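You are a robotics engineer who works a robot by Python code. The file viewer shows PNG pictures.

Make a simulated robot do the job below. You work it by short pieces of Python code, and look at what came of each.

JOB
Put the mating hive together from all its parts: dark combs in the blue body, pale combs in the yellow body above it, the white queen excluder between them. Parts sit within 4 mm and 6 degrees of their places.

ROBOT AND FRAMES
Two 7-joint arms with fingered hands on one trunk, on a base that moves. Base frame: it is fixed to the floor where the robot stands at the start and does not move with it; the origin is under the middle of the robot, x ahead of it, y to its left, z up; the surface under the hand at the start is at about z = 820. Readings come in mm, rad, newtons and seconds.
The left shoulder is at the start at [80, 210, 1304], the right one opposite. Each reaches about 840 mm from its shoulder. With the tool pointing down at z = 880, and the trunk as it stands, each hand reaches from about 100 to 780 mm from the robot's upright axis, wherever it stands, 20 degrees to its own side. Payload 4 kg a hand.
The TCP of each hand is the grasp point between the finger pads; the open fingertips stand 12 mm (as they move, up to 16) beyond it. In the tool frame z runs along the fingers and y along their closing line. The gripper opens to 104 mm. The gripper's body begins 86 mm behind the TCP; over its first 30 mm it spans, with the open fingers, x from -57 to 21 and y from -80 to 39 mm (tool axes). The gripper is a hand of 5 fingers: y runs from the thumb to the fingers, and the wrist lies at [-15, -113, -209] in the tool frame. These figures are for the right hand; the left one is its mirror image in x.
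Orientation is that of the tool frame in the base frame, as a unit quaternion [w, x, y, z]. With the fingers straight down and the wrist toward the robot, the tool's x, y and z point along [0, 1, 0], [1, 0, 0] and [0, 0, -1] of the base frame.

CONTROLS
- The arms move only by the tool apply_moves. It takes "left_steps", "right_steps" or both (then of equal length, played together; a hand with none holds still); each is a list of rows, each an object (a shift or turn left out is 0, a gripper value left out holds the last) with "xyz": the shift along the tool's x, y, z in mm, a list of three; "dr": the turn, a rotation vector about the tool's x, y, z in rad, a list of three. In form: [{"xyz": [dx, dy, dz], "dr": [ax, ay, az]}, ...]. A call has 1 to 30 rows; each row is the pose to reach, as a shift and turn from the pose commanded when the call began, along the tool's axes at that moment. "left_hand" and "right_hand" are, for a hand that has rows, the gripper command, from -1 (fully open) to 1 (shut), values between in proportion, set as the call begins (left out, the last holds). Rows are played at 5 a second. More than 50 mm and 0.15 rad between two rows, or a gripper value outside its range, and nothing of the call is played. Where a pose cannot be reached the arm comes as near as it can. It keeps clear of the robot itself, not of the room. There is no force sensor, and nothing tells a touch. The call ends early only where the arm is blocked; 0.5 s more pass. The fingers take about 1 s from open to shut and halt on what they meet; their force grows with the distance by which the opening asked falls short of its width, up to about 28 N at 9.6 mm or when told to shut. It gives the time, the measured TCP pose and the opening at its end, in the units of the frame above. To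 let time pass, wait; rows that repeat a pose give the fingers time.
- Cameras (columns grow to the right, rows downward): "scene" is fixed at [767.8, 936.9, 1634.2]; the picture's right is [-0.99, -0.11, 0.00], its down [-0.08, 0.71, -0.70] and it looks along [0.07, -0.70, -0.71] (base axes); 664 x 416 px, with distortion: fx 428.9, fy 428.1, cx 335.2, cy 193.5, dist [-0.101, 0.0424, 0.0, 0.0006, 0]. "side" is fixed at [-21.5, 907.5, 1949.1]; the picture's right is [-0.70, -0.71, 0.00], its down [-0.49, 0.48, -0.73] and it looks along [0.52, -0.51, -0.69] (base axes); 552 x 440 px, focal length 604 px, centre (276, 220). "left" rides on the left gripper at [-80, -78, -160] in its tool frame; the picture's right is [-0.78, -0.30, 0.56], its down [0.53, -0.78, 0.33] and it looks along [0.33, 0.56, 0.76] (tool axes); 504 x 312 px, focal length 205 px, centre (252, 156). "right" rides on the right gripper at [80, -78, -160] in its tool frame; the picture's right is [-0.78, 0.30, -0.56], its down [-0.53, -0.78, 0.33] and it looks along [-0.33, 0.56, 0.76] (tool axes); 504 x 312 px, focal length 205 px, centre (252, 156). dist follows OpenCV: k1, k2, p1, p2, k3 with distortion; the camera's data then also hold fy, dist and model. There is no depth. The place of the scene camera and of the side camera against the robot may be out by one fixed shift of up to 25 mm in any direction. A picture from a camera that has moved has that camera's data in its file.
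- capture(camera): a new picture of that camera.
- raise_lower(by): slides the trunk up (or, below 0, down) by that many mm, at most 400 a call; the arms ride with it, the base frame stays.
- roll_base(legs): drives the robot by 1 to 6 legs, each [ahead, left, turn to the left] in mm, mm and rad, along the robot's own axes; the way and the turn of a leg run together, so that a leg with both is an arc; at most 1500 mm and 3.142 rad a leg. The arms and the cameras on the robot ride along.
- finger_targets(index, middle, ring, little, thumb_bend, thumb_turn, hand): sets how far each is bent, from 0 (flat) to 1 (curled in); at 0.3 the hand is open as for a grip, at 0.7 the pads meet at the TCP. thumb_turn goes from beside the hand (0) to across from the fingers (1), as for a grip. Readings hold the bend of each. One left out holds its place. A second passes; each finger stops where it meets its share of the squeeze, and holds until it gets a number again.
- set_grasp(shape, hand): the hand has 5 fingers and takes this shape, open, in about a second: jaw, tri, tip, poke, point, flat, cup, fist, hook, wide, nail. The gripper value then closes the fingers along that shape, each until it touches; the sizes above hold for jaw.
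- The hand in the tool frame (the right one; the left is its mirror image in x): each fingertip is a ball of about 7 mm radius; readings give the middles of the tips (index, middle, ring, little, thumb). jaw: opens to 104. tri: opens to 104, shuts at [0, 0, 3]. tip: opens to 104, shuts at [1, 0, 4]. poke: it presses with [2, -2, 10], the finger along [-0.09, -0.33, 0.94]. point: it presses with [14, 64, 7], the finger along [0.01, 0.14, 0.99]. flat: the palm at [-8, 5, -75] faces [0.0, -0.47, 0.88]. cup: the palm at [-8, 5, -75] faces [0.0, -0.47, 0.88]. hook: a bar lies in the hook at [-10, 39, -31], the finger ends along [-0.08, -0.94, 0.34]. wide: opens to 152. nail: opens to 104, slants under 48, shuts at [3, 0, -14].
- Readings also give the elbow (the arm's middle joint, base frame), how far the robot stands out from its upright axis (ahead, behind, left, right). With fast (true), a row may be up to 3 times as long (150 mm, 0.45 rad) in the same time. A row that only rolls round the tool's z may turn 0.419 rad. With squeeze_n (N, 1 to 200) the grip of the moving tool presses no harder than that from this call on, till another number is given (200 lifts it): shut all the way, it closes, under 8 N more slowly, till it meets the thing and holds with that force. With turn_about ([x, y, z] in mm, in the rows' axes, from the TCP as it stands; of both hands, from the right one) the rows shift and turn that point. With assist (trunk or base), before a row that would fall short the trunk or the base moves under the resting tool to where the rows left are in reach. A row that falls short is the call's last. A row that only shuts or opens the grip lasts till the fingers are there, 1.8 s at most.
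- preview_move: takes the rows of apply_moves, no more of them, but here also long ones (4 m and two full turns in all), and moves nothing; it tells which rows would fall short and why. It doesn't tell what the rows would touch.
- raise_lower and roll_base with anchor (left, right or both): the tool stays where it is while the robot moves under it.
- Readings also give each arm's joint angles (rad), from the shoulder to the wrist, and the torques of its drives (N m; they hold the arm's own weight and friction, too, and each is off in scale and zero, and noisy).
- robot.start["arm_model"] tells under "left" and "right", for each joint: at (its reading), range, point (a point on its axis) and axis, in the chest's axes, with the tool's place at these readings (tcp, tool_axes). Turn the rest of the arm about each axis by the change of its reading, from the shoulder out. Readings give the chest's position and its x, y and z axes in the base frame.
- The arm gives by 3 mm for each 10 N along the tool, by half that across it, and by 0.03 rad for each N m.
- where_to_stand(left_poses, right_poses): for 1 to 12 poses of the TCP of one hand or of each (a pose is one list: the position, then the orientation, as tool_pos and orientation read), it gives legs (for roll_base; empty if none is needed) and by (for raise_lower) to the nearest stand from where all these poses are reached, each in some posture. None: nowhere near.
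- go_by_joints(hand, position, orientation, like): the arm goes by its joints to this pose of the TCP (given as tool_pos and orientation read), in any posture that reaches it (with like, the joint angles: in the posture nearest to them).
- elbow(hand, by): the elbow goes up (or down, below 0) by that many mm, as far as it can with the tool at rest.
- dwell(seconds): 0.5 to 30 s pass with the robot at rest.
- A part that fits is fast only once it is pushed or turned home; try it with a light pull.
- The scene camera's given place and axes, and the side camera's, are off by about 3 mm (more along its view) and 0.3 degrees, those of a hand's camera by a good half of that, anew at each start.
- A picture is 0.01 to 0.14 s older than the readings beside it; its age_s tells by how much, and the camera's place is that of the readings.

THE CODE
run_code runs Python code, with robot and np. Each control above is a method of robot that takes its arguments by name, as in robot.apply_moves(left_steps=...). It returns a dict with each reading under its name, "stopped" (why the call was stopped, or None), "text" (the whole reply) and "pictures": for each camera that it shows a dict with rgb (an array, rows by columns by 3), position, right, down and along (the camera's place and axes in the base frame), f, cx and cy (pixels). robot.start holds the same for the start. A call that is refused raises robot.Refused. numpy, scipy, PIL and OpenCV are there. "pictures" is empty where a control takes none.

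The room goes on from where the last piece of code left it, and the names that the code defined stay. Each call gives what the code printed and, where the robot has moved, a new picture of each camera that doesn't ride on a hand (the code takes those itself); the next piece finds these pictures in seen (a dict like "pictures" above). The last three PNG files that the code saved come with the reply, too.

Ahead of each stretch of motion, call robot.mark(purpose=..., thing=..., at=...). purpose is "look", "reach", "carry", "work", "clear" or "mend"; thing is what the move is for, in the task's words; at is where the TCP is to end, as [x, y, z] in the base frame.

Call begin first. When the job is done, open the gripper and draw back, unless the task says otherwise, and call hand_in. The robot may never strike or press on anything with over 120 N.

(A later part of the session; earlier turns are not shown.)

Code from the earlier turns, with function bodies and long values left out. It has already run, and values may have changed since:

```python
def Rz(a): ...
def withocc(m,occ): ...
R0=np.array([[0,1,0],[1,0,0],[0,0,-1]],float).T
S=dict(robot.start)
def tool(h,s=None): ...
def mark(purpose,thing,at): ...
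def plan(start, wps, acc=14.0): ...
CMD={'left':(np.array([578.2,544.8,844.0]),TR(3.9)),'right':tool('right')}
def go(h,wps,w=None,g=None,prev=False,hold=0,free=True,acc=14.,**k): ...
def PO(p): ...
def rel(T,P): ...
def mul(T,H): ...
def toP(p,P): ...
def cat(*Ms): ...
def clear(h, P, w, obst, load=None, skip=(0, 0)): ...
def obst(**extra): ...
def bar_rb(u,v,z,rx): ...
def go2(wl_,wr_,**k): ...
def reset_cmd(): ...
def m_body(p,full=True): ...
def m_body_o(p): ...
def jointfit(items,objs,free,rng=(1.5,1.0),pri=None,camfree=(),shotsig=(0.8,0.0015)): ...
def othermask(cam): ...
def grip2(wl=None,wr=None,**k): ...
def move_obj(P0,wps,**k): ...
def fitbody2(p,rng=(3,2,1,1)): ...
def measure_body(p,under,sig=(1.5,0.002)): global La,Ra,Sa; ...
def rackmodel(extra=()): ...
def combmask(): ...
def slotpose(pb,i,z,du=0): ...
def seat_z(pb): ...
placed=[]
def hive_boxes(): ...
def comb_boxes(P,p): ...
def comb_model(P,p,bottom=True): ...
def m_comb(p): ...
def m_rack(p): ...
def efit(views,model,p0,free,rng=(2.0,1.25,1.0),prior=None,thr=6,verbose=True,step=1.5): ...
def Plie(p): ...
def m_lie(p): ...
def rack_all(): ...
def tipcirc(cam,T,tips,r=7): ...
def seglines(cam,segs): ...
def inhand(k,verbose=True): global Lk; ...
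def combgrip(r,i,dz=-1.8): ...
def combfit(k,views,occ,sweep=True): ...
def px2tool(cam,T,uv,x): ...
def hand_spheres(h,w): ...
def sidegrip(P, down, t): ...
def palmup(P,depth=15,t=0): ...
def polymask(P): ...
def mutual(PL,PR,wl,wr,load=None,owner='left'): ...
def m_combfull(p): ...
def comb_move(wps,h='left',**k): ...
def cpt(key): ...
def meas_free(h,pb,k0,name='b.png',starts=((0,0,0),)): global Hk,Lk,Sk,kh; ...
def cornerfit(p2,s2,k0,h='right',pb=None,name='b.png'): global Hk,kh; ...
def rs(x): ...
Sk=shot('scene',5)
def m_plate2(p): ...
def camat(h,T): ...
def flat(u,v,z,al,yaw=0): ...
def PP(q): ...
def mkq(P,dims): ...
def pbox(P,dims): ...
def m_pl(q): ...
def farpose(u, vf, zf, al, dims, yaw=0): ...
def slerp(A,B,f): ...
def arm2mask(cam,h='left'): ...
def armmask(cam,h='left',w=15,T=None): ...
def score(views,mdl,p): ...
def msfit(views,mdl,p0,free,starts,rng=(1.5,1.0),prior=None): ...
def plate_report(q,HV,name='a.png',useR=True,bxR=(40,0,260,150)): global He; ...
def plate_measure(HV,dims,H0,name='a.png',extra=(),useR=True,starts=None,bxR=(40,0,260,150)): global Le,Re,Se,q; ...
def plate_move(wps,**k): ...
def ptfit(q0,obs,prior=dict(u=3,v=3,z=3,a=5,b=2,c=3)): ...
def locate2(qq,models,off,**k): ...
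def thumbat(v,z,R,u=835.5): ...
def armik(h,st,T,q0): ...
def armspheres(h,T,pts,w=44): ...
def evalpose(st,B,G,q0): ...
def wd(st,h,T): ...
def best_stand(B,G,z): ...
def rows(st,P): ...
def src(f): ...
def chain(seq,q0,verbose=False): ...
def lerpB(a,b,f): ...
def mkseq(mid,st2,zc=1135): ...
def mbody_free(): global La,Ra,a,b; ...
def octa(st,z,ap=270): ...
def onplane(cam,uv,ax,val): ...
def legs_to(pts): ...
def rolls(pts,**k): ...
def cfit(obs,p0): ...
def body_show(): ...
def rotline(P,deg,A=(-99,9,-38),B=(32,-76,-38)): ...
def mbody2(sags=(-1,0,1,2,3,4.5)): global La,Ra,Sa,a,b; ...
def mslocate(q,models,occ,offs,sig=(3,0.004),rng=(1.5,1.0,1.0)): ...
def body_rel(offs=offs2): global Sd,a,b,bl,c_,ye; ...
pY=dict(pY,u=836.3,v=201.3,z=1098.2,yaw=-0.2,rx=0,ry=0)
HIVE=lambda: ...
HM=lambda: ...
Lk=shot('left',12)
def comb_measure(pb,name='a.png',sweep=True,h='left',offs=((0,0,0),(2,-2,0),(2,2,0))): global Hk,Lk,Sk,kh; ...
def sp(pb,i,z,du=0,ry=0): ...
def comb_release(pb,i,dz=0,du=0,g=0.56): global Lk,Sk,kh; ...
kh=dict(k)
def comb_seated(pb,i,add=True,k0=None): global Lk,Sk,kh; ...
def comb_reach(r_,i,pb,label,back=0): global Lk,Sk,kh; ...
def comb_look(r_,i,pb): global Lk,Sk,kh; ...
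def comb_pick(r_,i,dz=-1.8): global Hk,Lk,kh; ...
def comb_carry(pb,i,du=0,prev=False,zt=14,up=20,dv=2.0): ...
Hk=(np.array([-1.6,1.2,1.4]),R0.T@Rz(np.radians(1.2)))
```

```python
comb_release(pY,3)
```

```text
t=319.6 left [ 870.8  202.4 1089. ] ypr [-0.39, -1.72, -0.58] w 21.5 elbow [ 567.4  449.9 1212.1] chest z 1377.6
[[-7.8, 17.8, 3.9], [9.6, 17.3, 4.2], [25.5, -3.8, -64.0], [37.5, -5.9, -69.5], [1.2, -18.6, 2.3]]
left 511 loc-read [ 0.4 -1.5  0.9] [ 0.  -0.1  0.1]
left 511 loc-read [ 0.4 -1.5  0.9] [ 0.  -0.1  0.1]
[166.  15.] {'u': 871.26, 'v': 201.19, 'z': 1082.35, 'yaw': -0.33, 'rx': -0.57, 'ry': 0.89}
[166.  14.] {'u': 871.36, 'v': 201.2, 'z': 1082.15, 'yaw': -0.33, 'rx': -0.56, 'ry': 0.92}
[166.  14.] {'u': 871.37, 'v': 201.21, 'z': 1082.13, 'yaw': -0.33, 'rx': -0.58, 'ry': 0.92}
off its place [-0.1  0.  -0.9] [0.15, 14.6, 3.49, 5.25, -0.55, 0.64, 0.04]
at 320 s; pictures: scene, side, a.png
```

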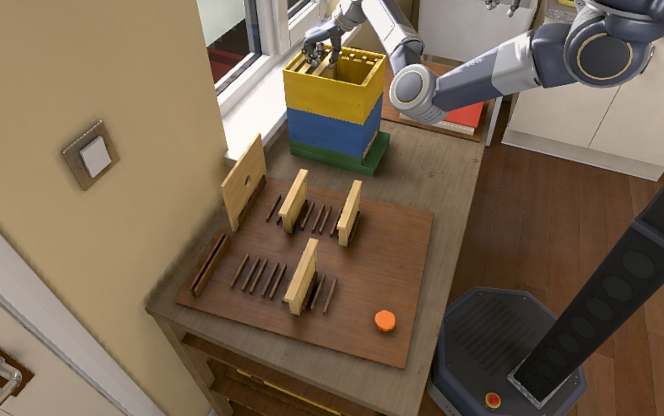

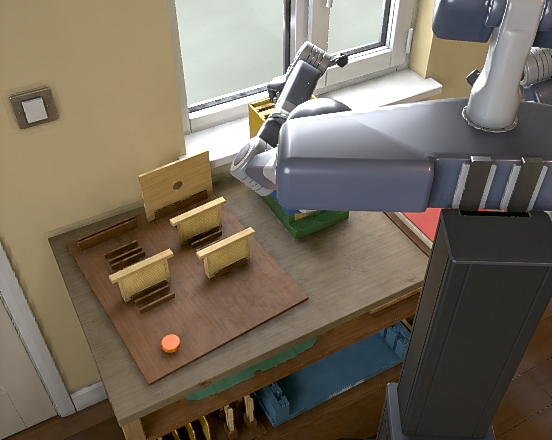

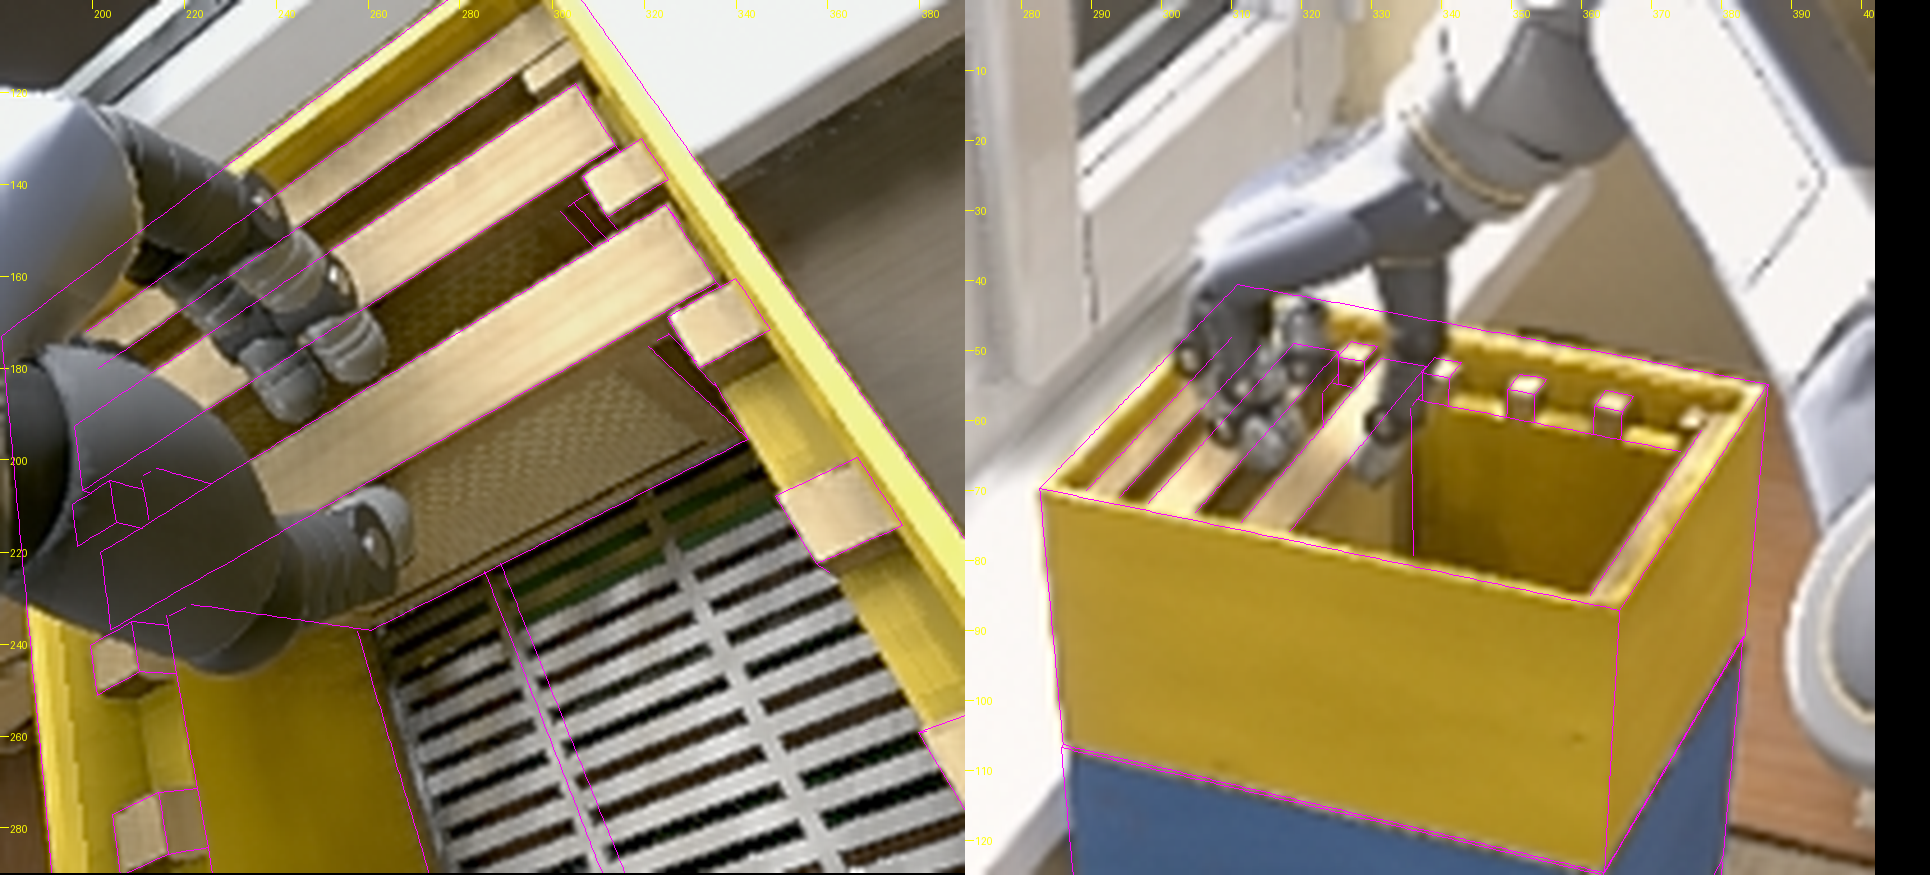

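```python
comb_reach(1,1,pY,'pale comb',back=2)
```

```text
19 rows; clearance: {('rack', 'hand'): (15.4, 18), ('yellow', 'hand'): (33.6, 4)}
t=324.4 left [717.7 689.9 942.3] ypr [4.09, 0.09, 0.07] w 25.7 elbow [ 347.1  547.5 1087.6] chest z 1378.9
located tool [717.8 692.7 942.9] [4.11, 0.02, 0.08] read [717.7 689.9 942.3] [4.09, 0.09, 0.07] n 696 med 0.19
[120.  54.] {'u': 715.63, 'v': 691.61, 'yaw': 5.32, 'ry': 0.37}
[120.  54.] {'u': 715.63, 'v': 691.61, 'yaw': 5.32, 'ry': 0.41}
[120.  54.] {'u': 715.62, 'v': 691.62, 'yaw': 5.33, 'ry': 0.35}
{'u': 715.6, 'v': 691.6, 'z': 915.4, 'yaw': 5.1, 'rx': 0.0, 'ry': 0.0} [[-7.5, 20.4, 4.4], [8.4, 20.4, 4.1], [25.1, -7.0, -55.2], [36.9, -7.7, -62.2], [0.2, -21.6, 3.6]] cmd [716.8 691.6 941.9]
at 324 s; pictures: scene, side, a.png
```

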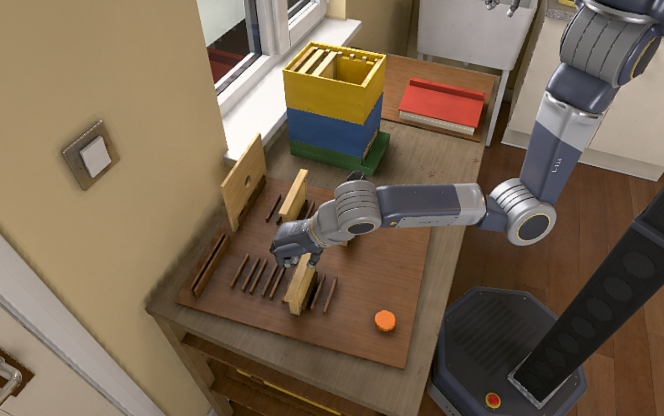

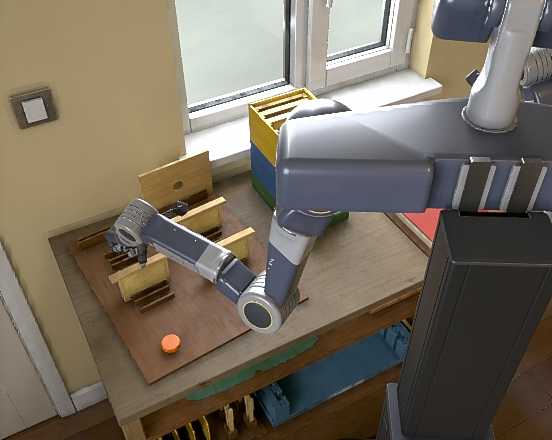

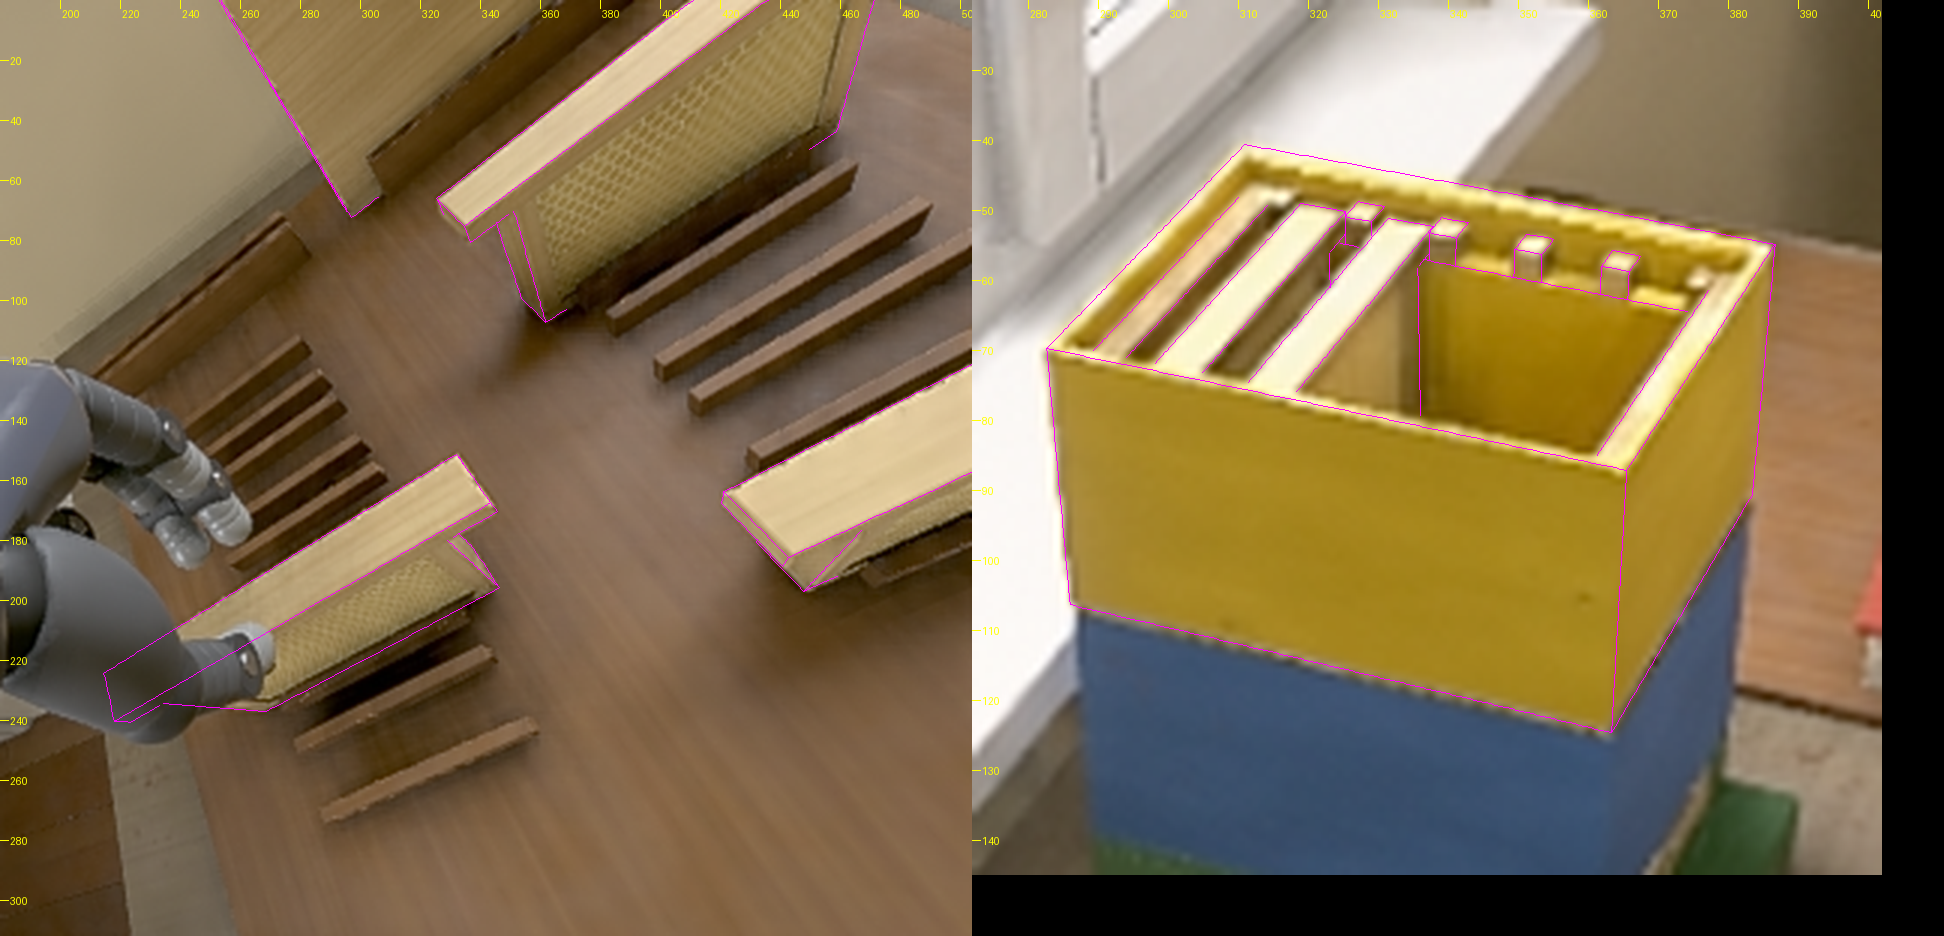

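```python
def pick_ok():
    return 10.5<S['left_width']<18.5 and tool('left')[0][2]<915.6
ok=comb_pick(1,1,dz=-2.5); print(ok,pick_ok(),Hk[0])
if pick_ok() and abs(Hk[0][0])<4.5:
    Hk=(np.array([0.5*Hk[0][0]+0.8,0.7,tool('left')[0][2]-915.4+1.7]),Hk[1])
    r=comb_carry(pY,2,du=1,zt=12.5); comb_measure(pY,offs=((0.5,-2.5,2),(0,0,1)))
```

```text
t=325.4 left [715.7 689.7 913.2] ypr [4.09, 0.16, -0.02] w 25.7 elbow [ 348.   537.4 1085.5] chest z 1378.5
t=326.3 left [715.6 689.9 913.3] ypr [4.09, 0.09, 0.07] w 16.2 elbow [ 348.   537.4 1085.5] chest z 1378.5
[[-7.7, 13.3, 4.3], [9.2, 14.6, 3.8], [24.8, -7.0, -57.0], [35.6, -7.7, -63.0], [0.0, -15.8, 2.9]]
located tool [715.7 690.6 914.7] [4.41, 0.12, 0.28] read [715.6 689.9 913.3] [4.09, 0.09, 0.07] n 441 med 0.25
{'u': 716.19, 'v': 689.46, 'z': 915.52, 'yaw': 4.92, 'ry': 2.75} [(145, 0.08)]
in hand [-1.2  0.4 -0.8] [-0.3  2.6  0.5]
True True [-0.7  0.8  0.2]
25 rows; clearance: {('table', 'load'): (28.5, 1), ('yellow', 'load'): (3.5, 24), ('blue', 'load'): (40.3, 24), ('combs', 'hand'): (16.4, 24), ('combs', 'load'): (13.6, 24), ('excl', 'load'): (43.0, 24)}
t=332.3 left [ 831.8  205.2 1109.4] ypr [-1.29, -0.09, -0.07] w 14.0 elbow [ 553.4  440.7 1188.3] chest z 1377.1
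left 469 loc-read [ 1.1 -3.4  1.7] [ 0.1 -0.   0.1]
left 317 loc-read [-0.5 -3.   4.6] [-0.   0.4  0.4]
comb {'u': 833.81, 'v': 201.98, 'z': 1112.25, 'yaw': -0.44, 'rx': 0.82, 'ry': 2.79} score [153.  31.]
cmd [ 835.4  203.1 1110.1] tq [0.0, 13.49, 3.4, 6.28, -0.53, 0.68, -0.03] w 14.0 in hand [ 0.1  0.9 -1.2]
at 332 s; pictures: scene, side, b.png, a.png
```

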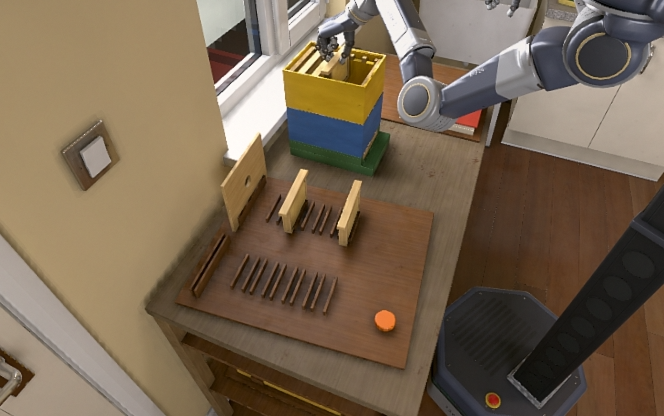

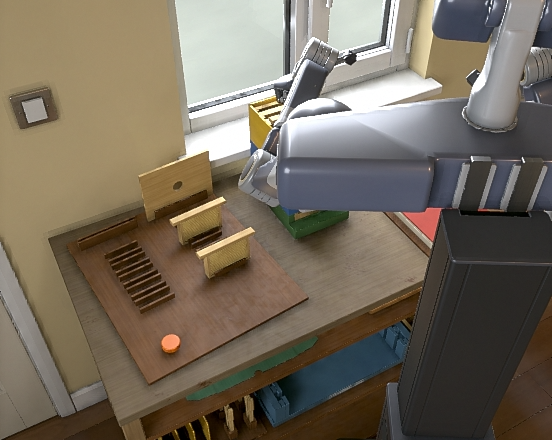

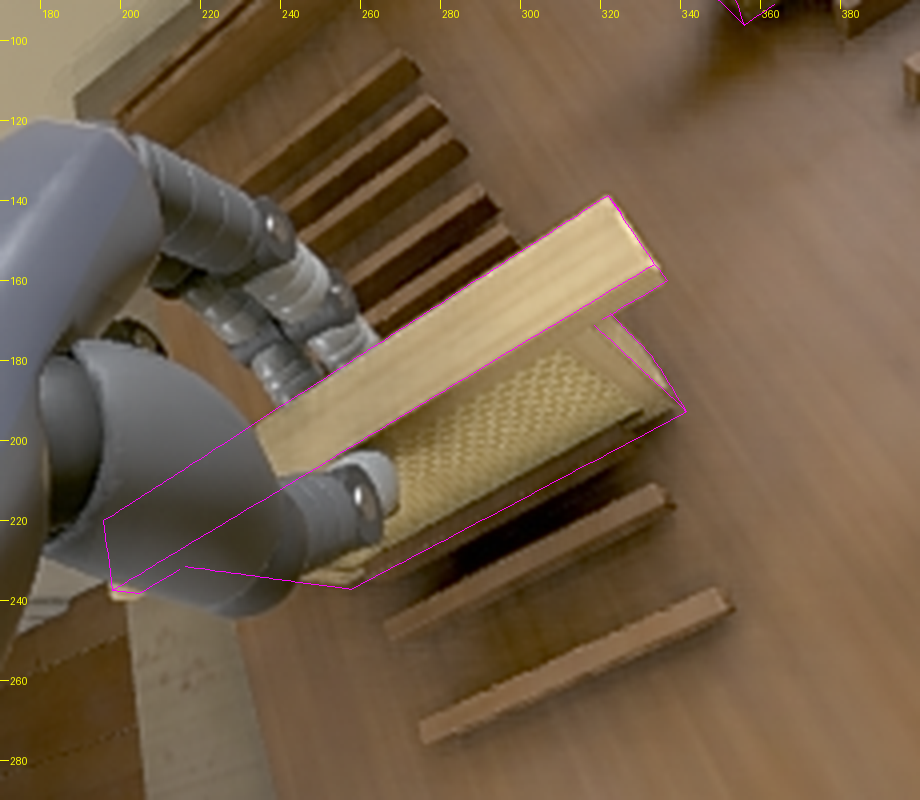

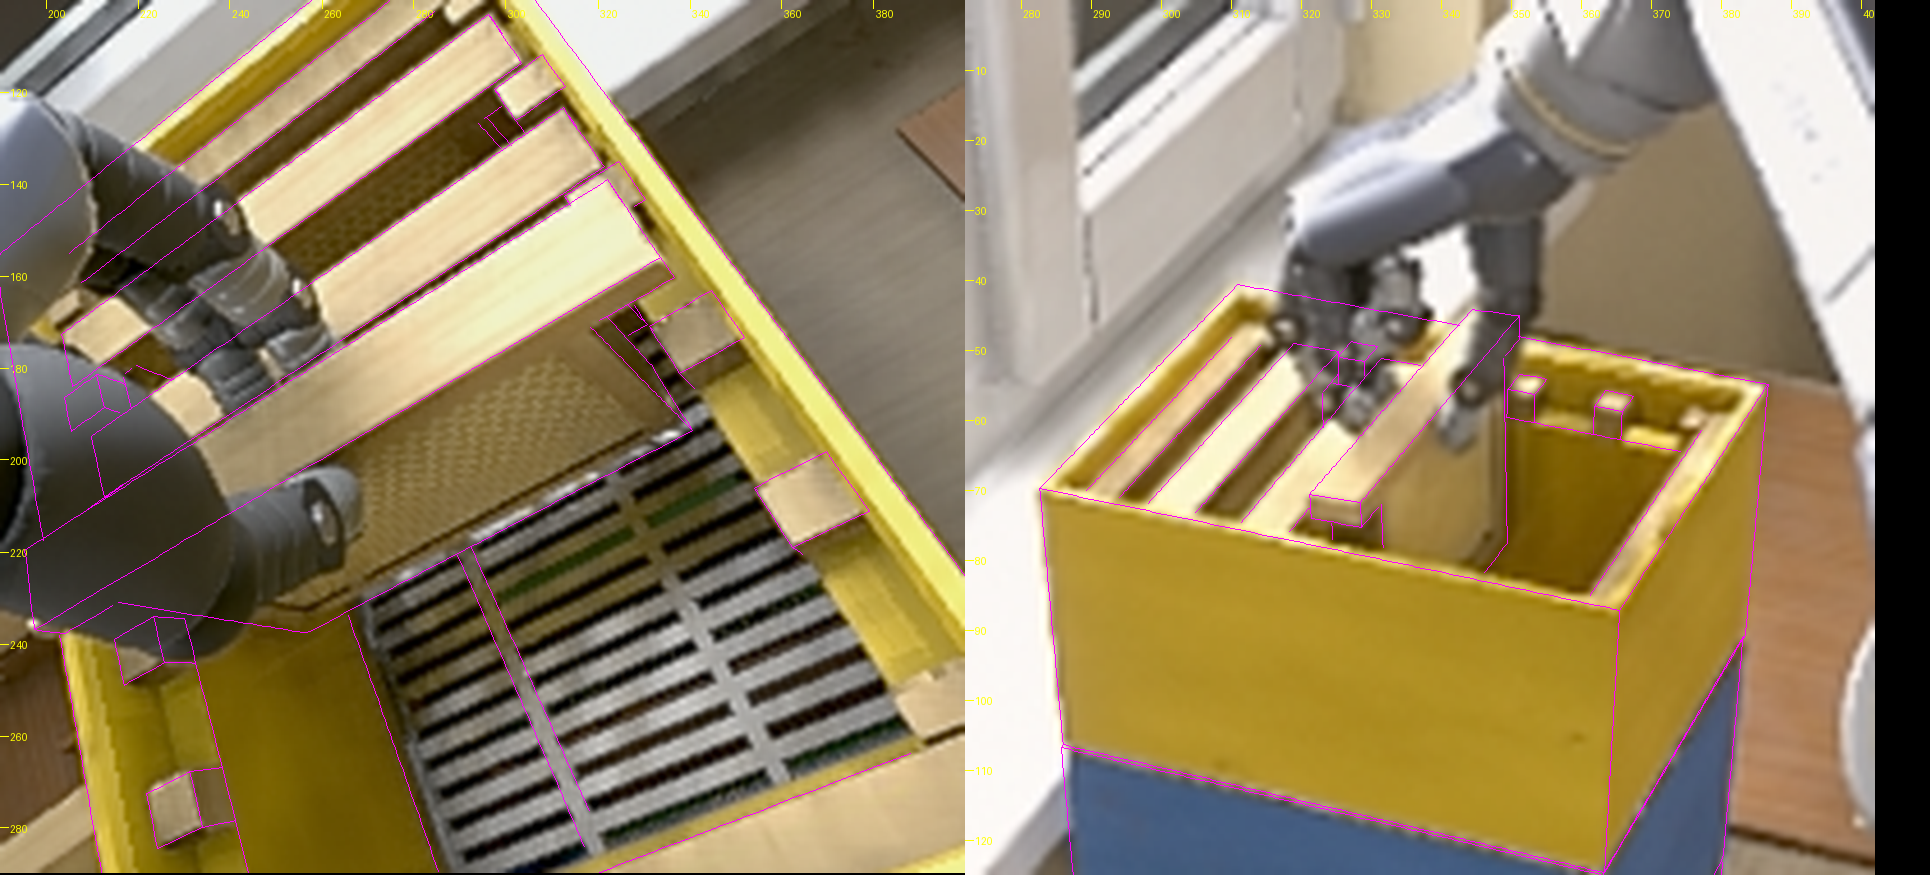

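```python
def comb_tight():
    global kh,Hk
    U=HM()+[m_comb(k) for k in placed if abs(k['z']-pY['z'])<50]
    k=toP(kh,mul(Lk['tool'],(Hk[0],R0.T))); k.update(yaw=kh['yaw']-0.65*(kh['rx']-k['rx']),ry=kh['ry'])
    kh=msfit([Lk,Sk],withocc(m_comb,cat(*U)[1]),k,['u','v','z','yaw','ry'],[{},{'z':-1.2,'u':0.8},{'ry':-1.5}],rng=(1.25,1),prior=dict(u=1.5,v=1.5,z=0.7,yaw=1.5,ry=2)); Hk=rel(Lk['tool'],PO(kh)); print('rx',kh['rx'])
comb_tight()
comb_move([(sp(pY,2,pY['z']+10.5,-1.2,1.0),5,1.5),(sp(pY,2,seat_z(pY)+14,-1.2,1.0),7)])
comb_measure(pY,sweep=False,offs=((0.5,-2.5,2),)); comb_tight()
```

```text
[141.  26.] {'u': 834.13, 'v': 202.96, 'z': 1112.15, 'yaw': -1.18, 'ry': 1.27}
[145.  21.] {'u': 833.74, 'v': 202.64, 'z': 1112.57, 'yaw': -0.98, 'ry': 2.75}
[143.  21.] {'u': 834.15, 'v': 202.77, 'z': 1111.66, 'yaw': -0.94, 'ry': 2.87}
rx -0.02397890119251745
t=333.6 left [ 836.1  200.7 1095.9] ypr [-0.4, -0.39, 0.14] w 14.0 elbow [ 550.7  441.6 1188. ] chest z 1377.1
left 494 loc-read [ 0.8 -1.4  0.6] [0.1 0.1 0.2]
comb {'u': 837.63, 'v': 200.11, 'z': 1096.78, 'yaw': 0.08, 'rx': 0.89, 'ry': 0.98} score [153.  27.]
cmd [ 836.4  201.5 1095.2] tq [-0.46, 14.42, 3.26, 5.93, -0.49, 0.74, 0.08] w 14.0 in hand [ 0.8  0.7 -0.3]
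[149.  21.] {'u': 838.3, 'v': 200.27, 'z': 1095.37, 'yaw': -0.19, 'ry': 1.15}
[148.  20.] {'u': 837.86, 'v': 200.21, 'z': 1096.24, 'yaw': -0.19, 'ry': 1.04}
[134.  20.] {'u': 837.96, 'v': 200.19, 'z': 1096.26, 'yaw': -0.23, 'ry': -0.31}
rx 0.3260246786718624
at 334 s; pictures: scene, side, a.png
```

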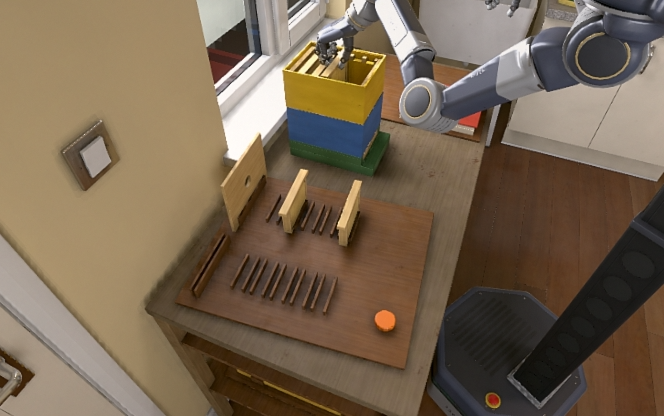

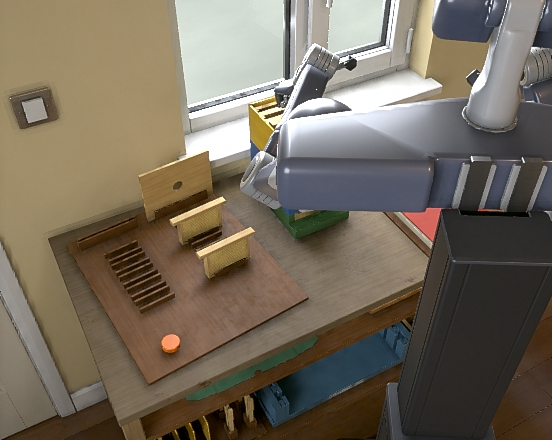

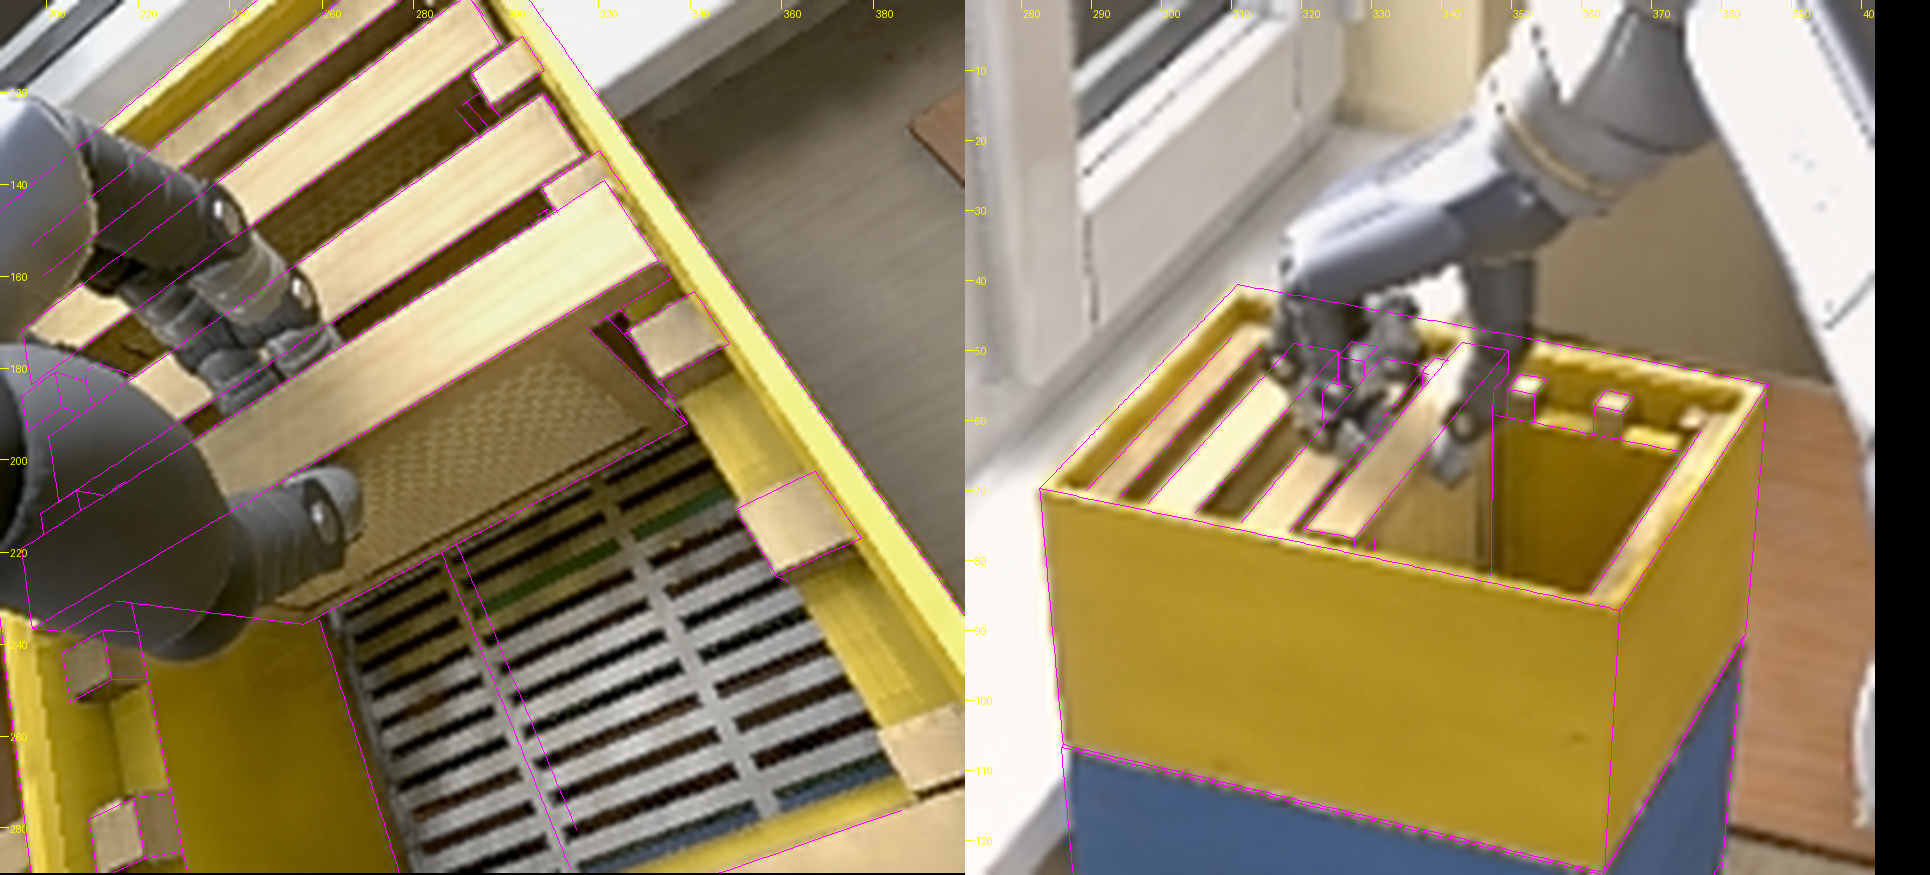

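```python
kh.update(u=837.9,z=1096.2)
comb_move([(sp(pY,2,1096,0,1.0),2.5,0.5),(sp(pY,2,seat_z(pY)+7,0,1.0),3.5)])
comb_measure(pY,sweep=False,offs=((0.5,-2,1),))
```

```text
t=334.4 left [ 835.1  202.5 1088.9] ypr [-0.4, -0.71, -0.39] w 14.0 elbow [ 546.9  443.3 1186.2] chest z 1376.9
left 495 loc-read [ 0.5 -2.6  1.7] [0.2 0.  0.2]
comb {'u': 837.32, 'v': 200.58, 'z': 1089.95, 'yaw': -0.25, 'rx': -0.19, 'ry': 1.43} score [155.  20.]
cmd [ 834.8  202.5 1089.2] tq [-0.36, 13.49, 3.29, 6.17, -0.58, 0.7, 0.07] w 14.0 in hand [0.7 1.7 0.7]
at 334 s; pictures: scene, side, a.png
```

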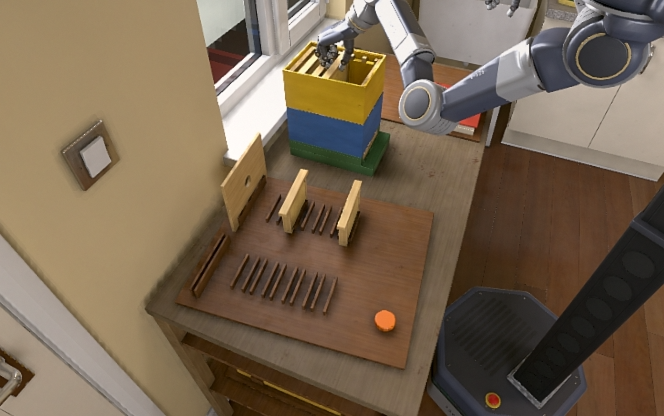

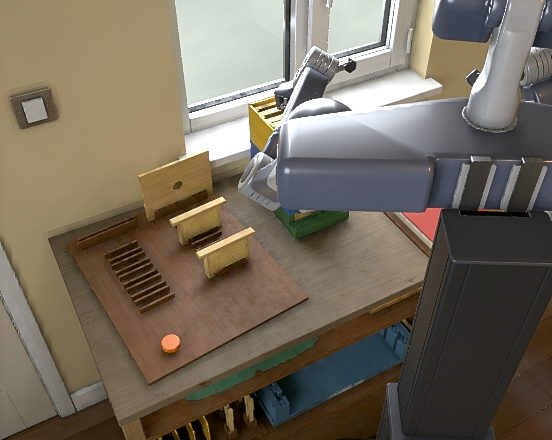

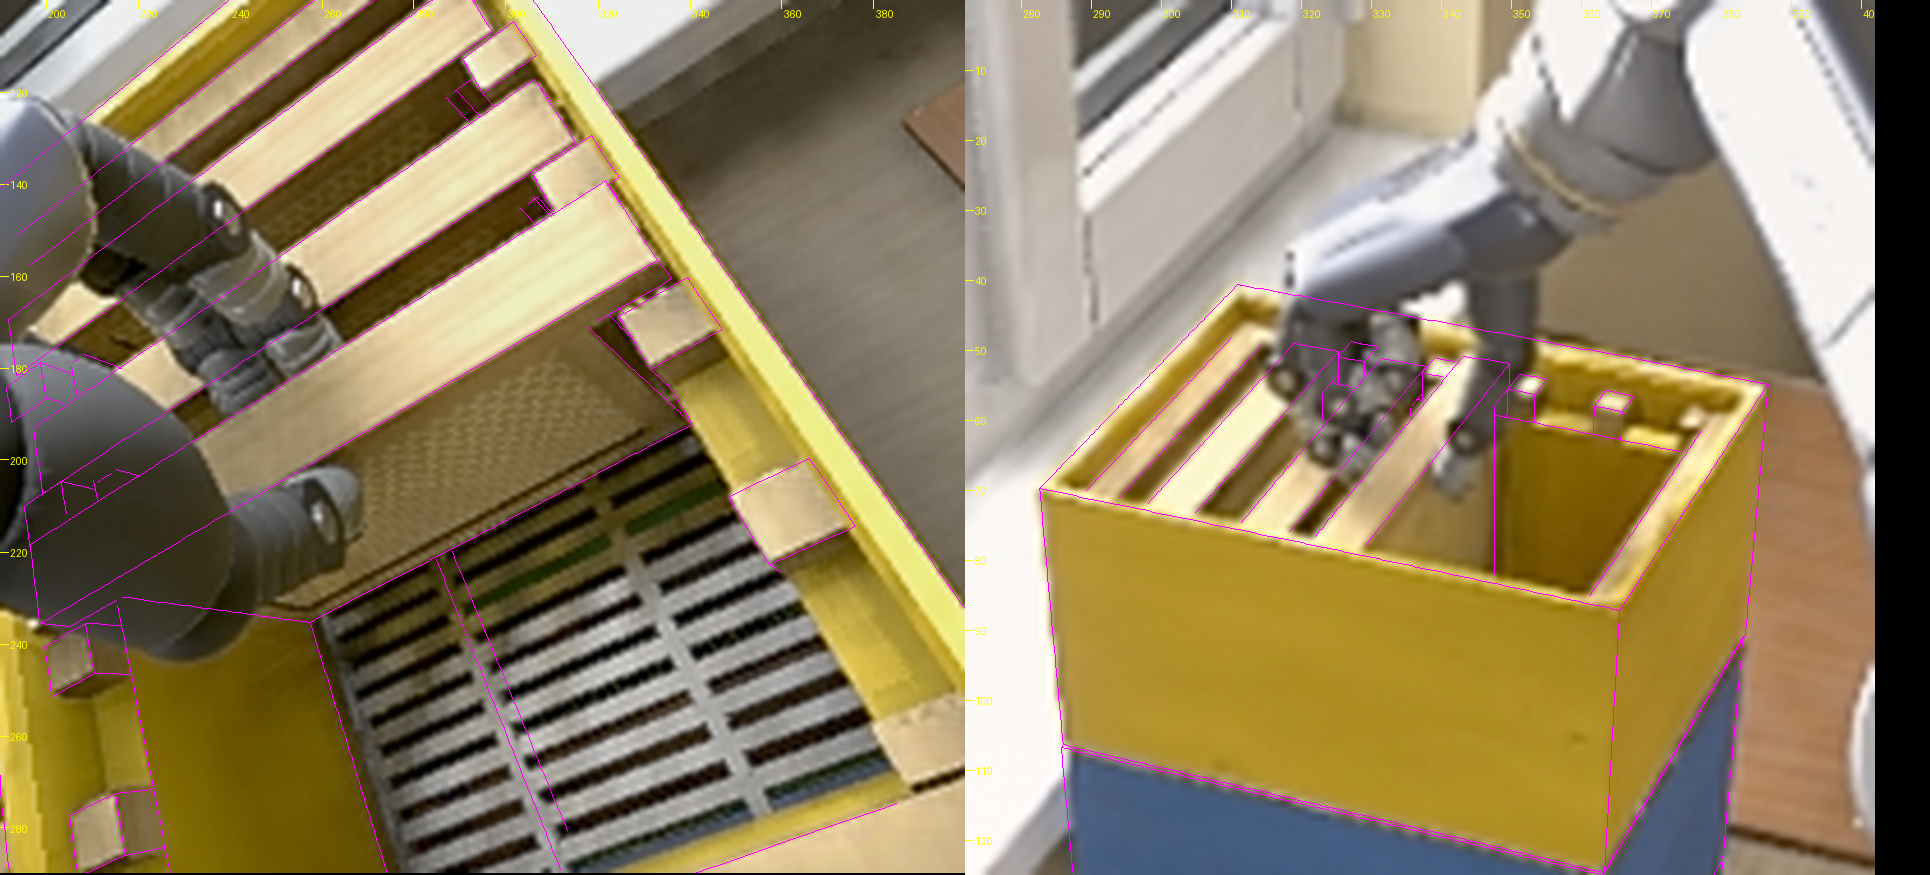

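```python
comb_release(pY,2)
```

```text
t=335.4 left [ 835.1  202.7 1090.1] ypr [-0.4, -0.71, -0.39] w 20.2 elbow [ 546.9  443.3 1186.2] chest z 1376.9
[[-9.3, 17.6, 3.8], [8.7, 17.6, 4.1], [25.0, -5.3, -64.5], [37.6, -5.3, -71.1], [-0.2, -18.8, 2.8]]
left 503 loc-read [-0.6 -1.3  0.8] [0.2 0.1 0.2]
left 361 loc-read [ 2.2 -1.3  1.7] [ 0.1 -0.2 -0. ]
[163.  16.] {'u': 836.83, 'v': 200.59, 'z': 1081.07, 'yaw': -0.27, 'rx': 0.21, 'ry': 0.54}
[163.  16.] {'u': 836.82, 'v': 200.58, 'z': 1081.09, 'yaw': -0.27, 'rx': 0.22, 'ry': 0.54}
[163.  16.] {'u': 836.75, 'v': 200.58, 'z': 1081.2, 'yaw': -0.26, 'rx': 0.22, 'ry': 0.52}
off its place [ 0.5 -0.7 -2.2] [-0.12, 13.8, 3.14, 5.56, -0.51, 0.73, 0.04]
at 335 s; pictures: scene, side, a.png
```

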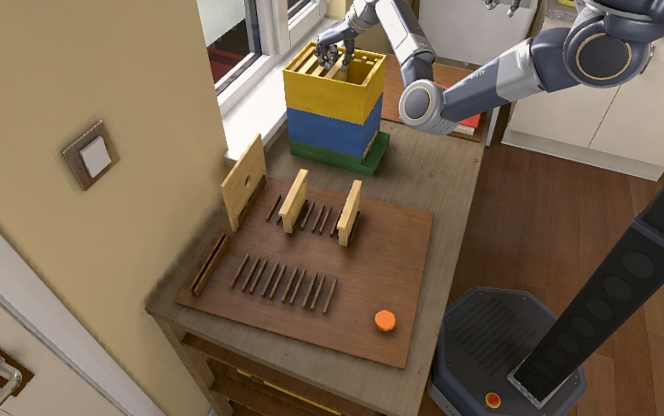

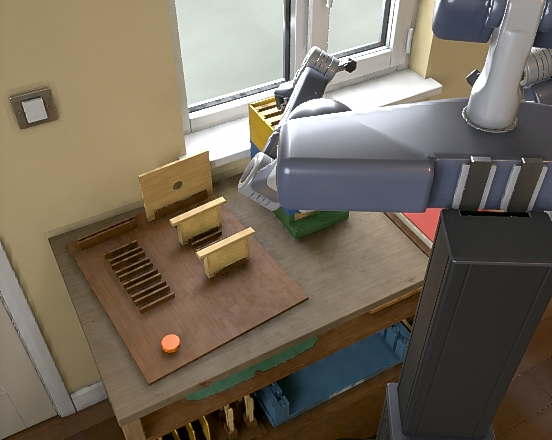

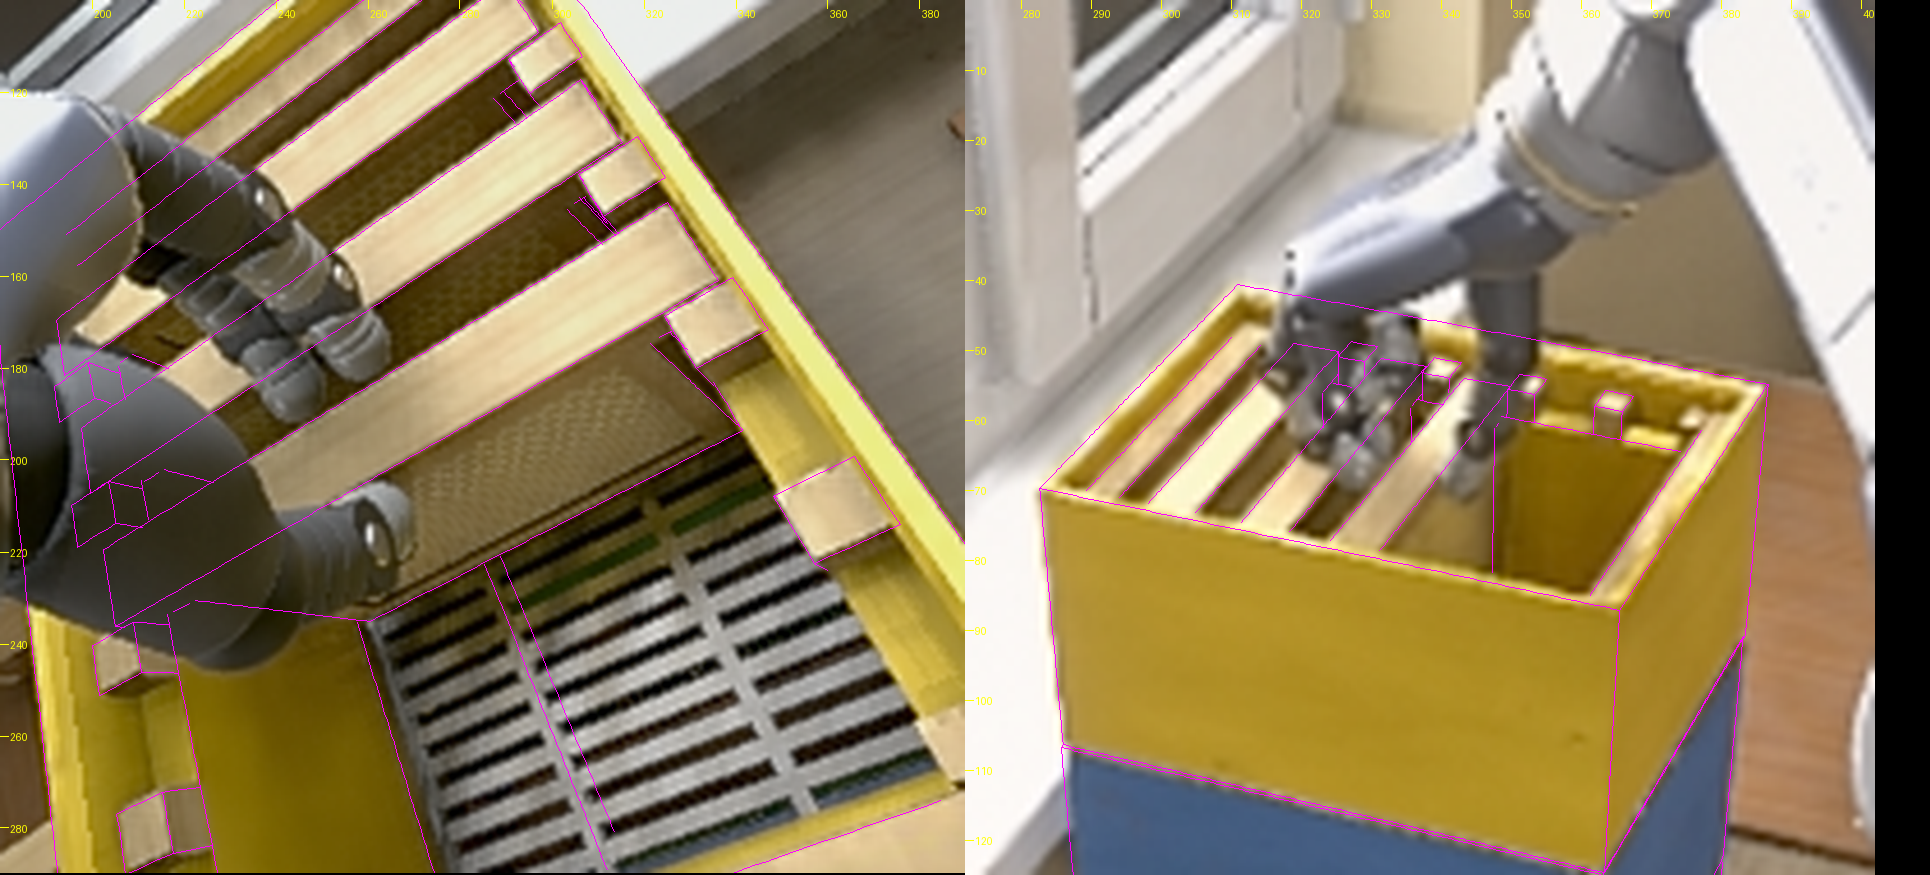

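```python
def reach_wp(r_,i,pb,back=2):
    g=combgrip(r_,i); c,Rc=CMD['left']; top=pb['z']+48
    return [(np.array([c[0]-back,c[1],top]),Rc,20,24),(np.array([g[0][0],g[0][1],top]),g[1],42,110),(g[0]+[0,0,28],g[1],30)]
wp=reach_wp(0,3,pY); P=plan(CMD['left'],wp); clear('left',P,28,obst(**HIVE()),skip=(2,0)); print(np.array([p[0] for p in P]).round())
go('left',wp,prev=True);
```

```text
17 rows; clearance: {('rack', 'hand'): (15.4, 16), ('yellow', 'hand'): (33.9, 4), ('combs', 'hand'): (43.7, 2)}
[[ 834.  202. 1099.]
 [ 834.  202. 1118.]
 [ 833.  208. 1139.]
 [ 832.  241. 1146.]
 [ 831.  282. 1146.]
 [ 830.  323. 1146.]
 [ 829.  364. 1146.]
 [ 828.  404. 1146.]
 [ 827.  442. 1138.]
 [ 827.  473. 1119.]
 [ 826.  491. 1091.]
 [ 826.  499. 1060.]
 [ 826.  500. 1030.]
 [ 826.  500. 1001.]
 [ 826.  500.  972.]
 [ 826.  500.  950.]
 [ 826.  500.  942.]]
17 rows; every row is in reach
left fingertips at the last pose, as now bent (base frame): [[947.0, 246.0, 937.0], [951.0, 263.0, 937.0], [931.0, 284.0, 1006.0], [934.0, 296.0, 1012.0], [912.0, 262.0, 938.0]]
at 335 s; pictures: scene, side
```

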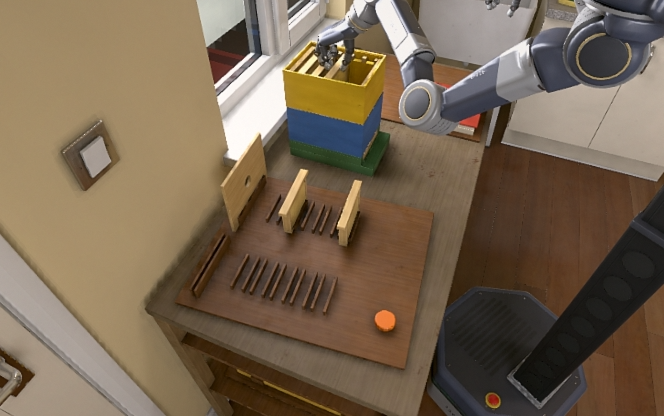

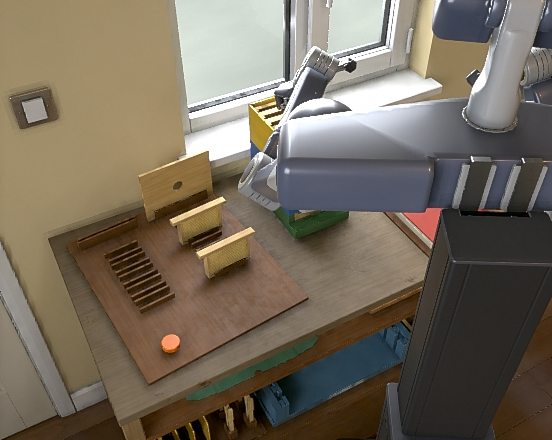

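```python
mark('reach','pale comb',combgrip(0,3)[0]); r=go('left',wp,g=0.49,squeeze_n=19); comb_look(0,3,pY)
```

```text
t=339.2 left [824.8 500.7 940.6] ypr [4.09, -0.02, -0.16] w 25.2 elbow [ 411.7  539.  1101. ] chest z 1378.1
located tool [824.9 501.  941.6] [4.13, 0.07, -0.18] read [824.8 500.7 940.6] [4.09, -0.02, -0.16] n 761 med 0.25
[113.  63.] {'u': 825.12, 'v': 499.89, 'yaw': 5.76, 'ry': 0.26}
[114.  63.] {'u': 825.11, 'v': 499.91, 'yaw': 5.77, 'ry': 0.22}
[114.  63.] {'u': 825.11, 'v': 499.94, 'yaw': 5.78, 'ry': 0.21}
{'u': 825.6, 'v': 500.4, 'z': 915.4, 'yaw': 5.1, 'rx': 0.0, 'ry': 0.0} [[-8.8, 19.8, 4.2], [9.3, 21.6, 4.0], [24.8, -7.2, -55.9], [37.1, -8.6, -61.4], [0.0, -21.7, 3.0]] cmd [825.4 500.6 941.2]
at 339 s; pictures: scene, side, a.png
```

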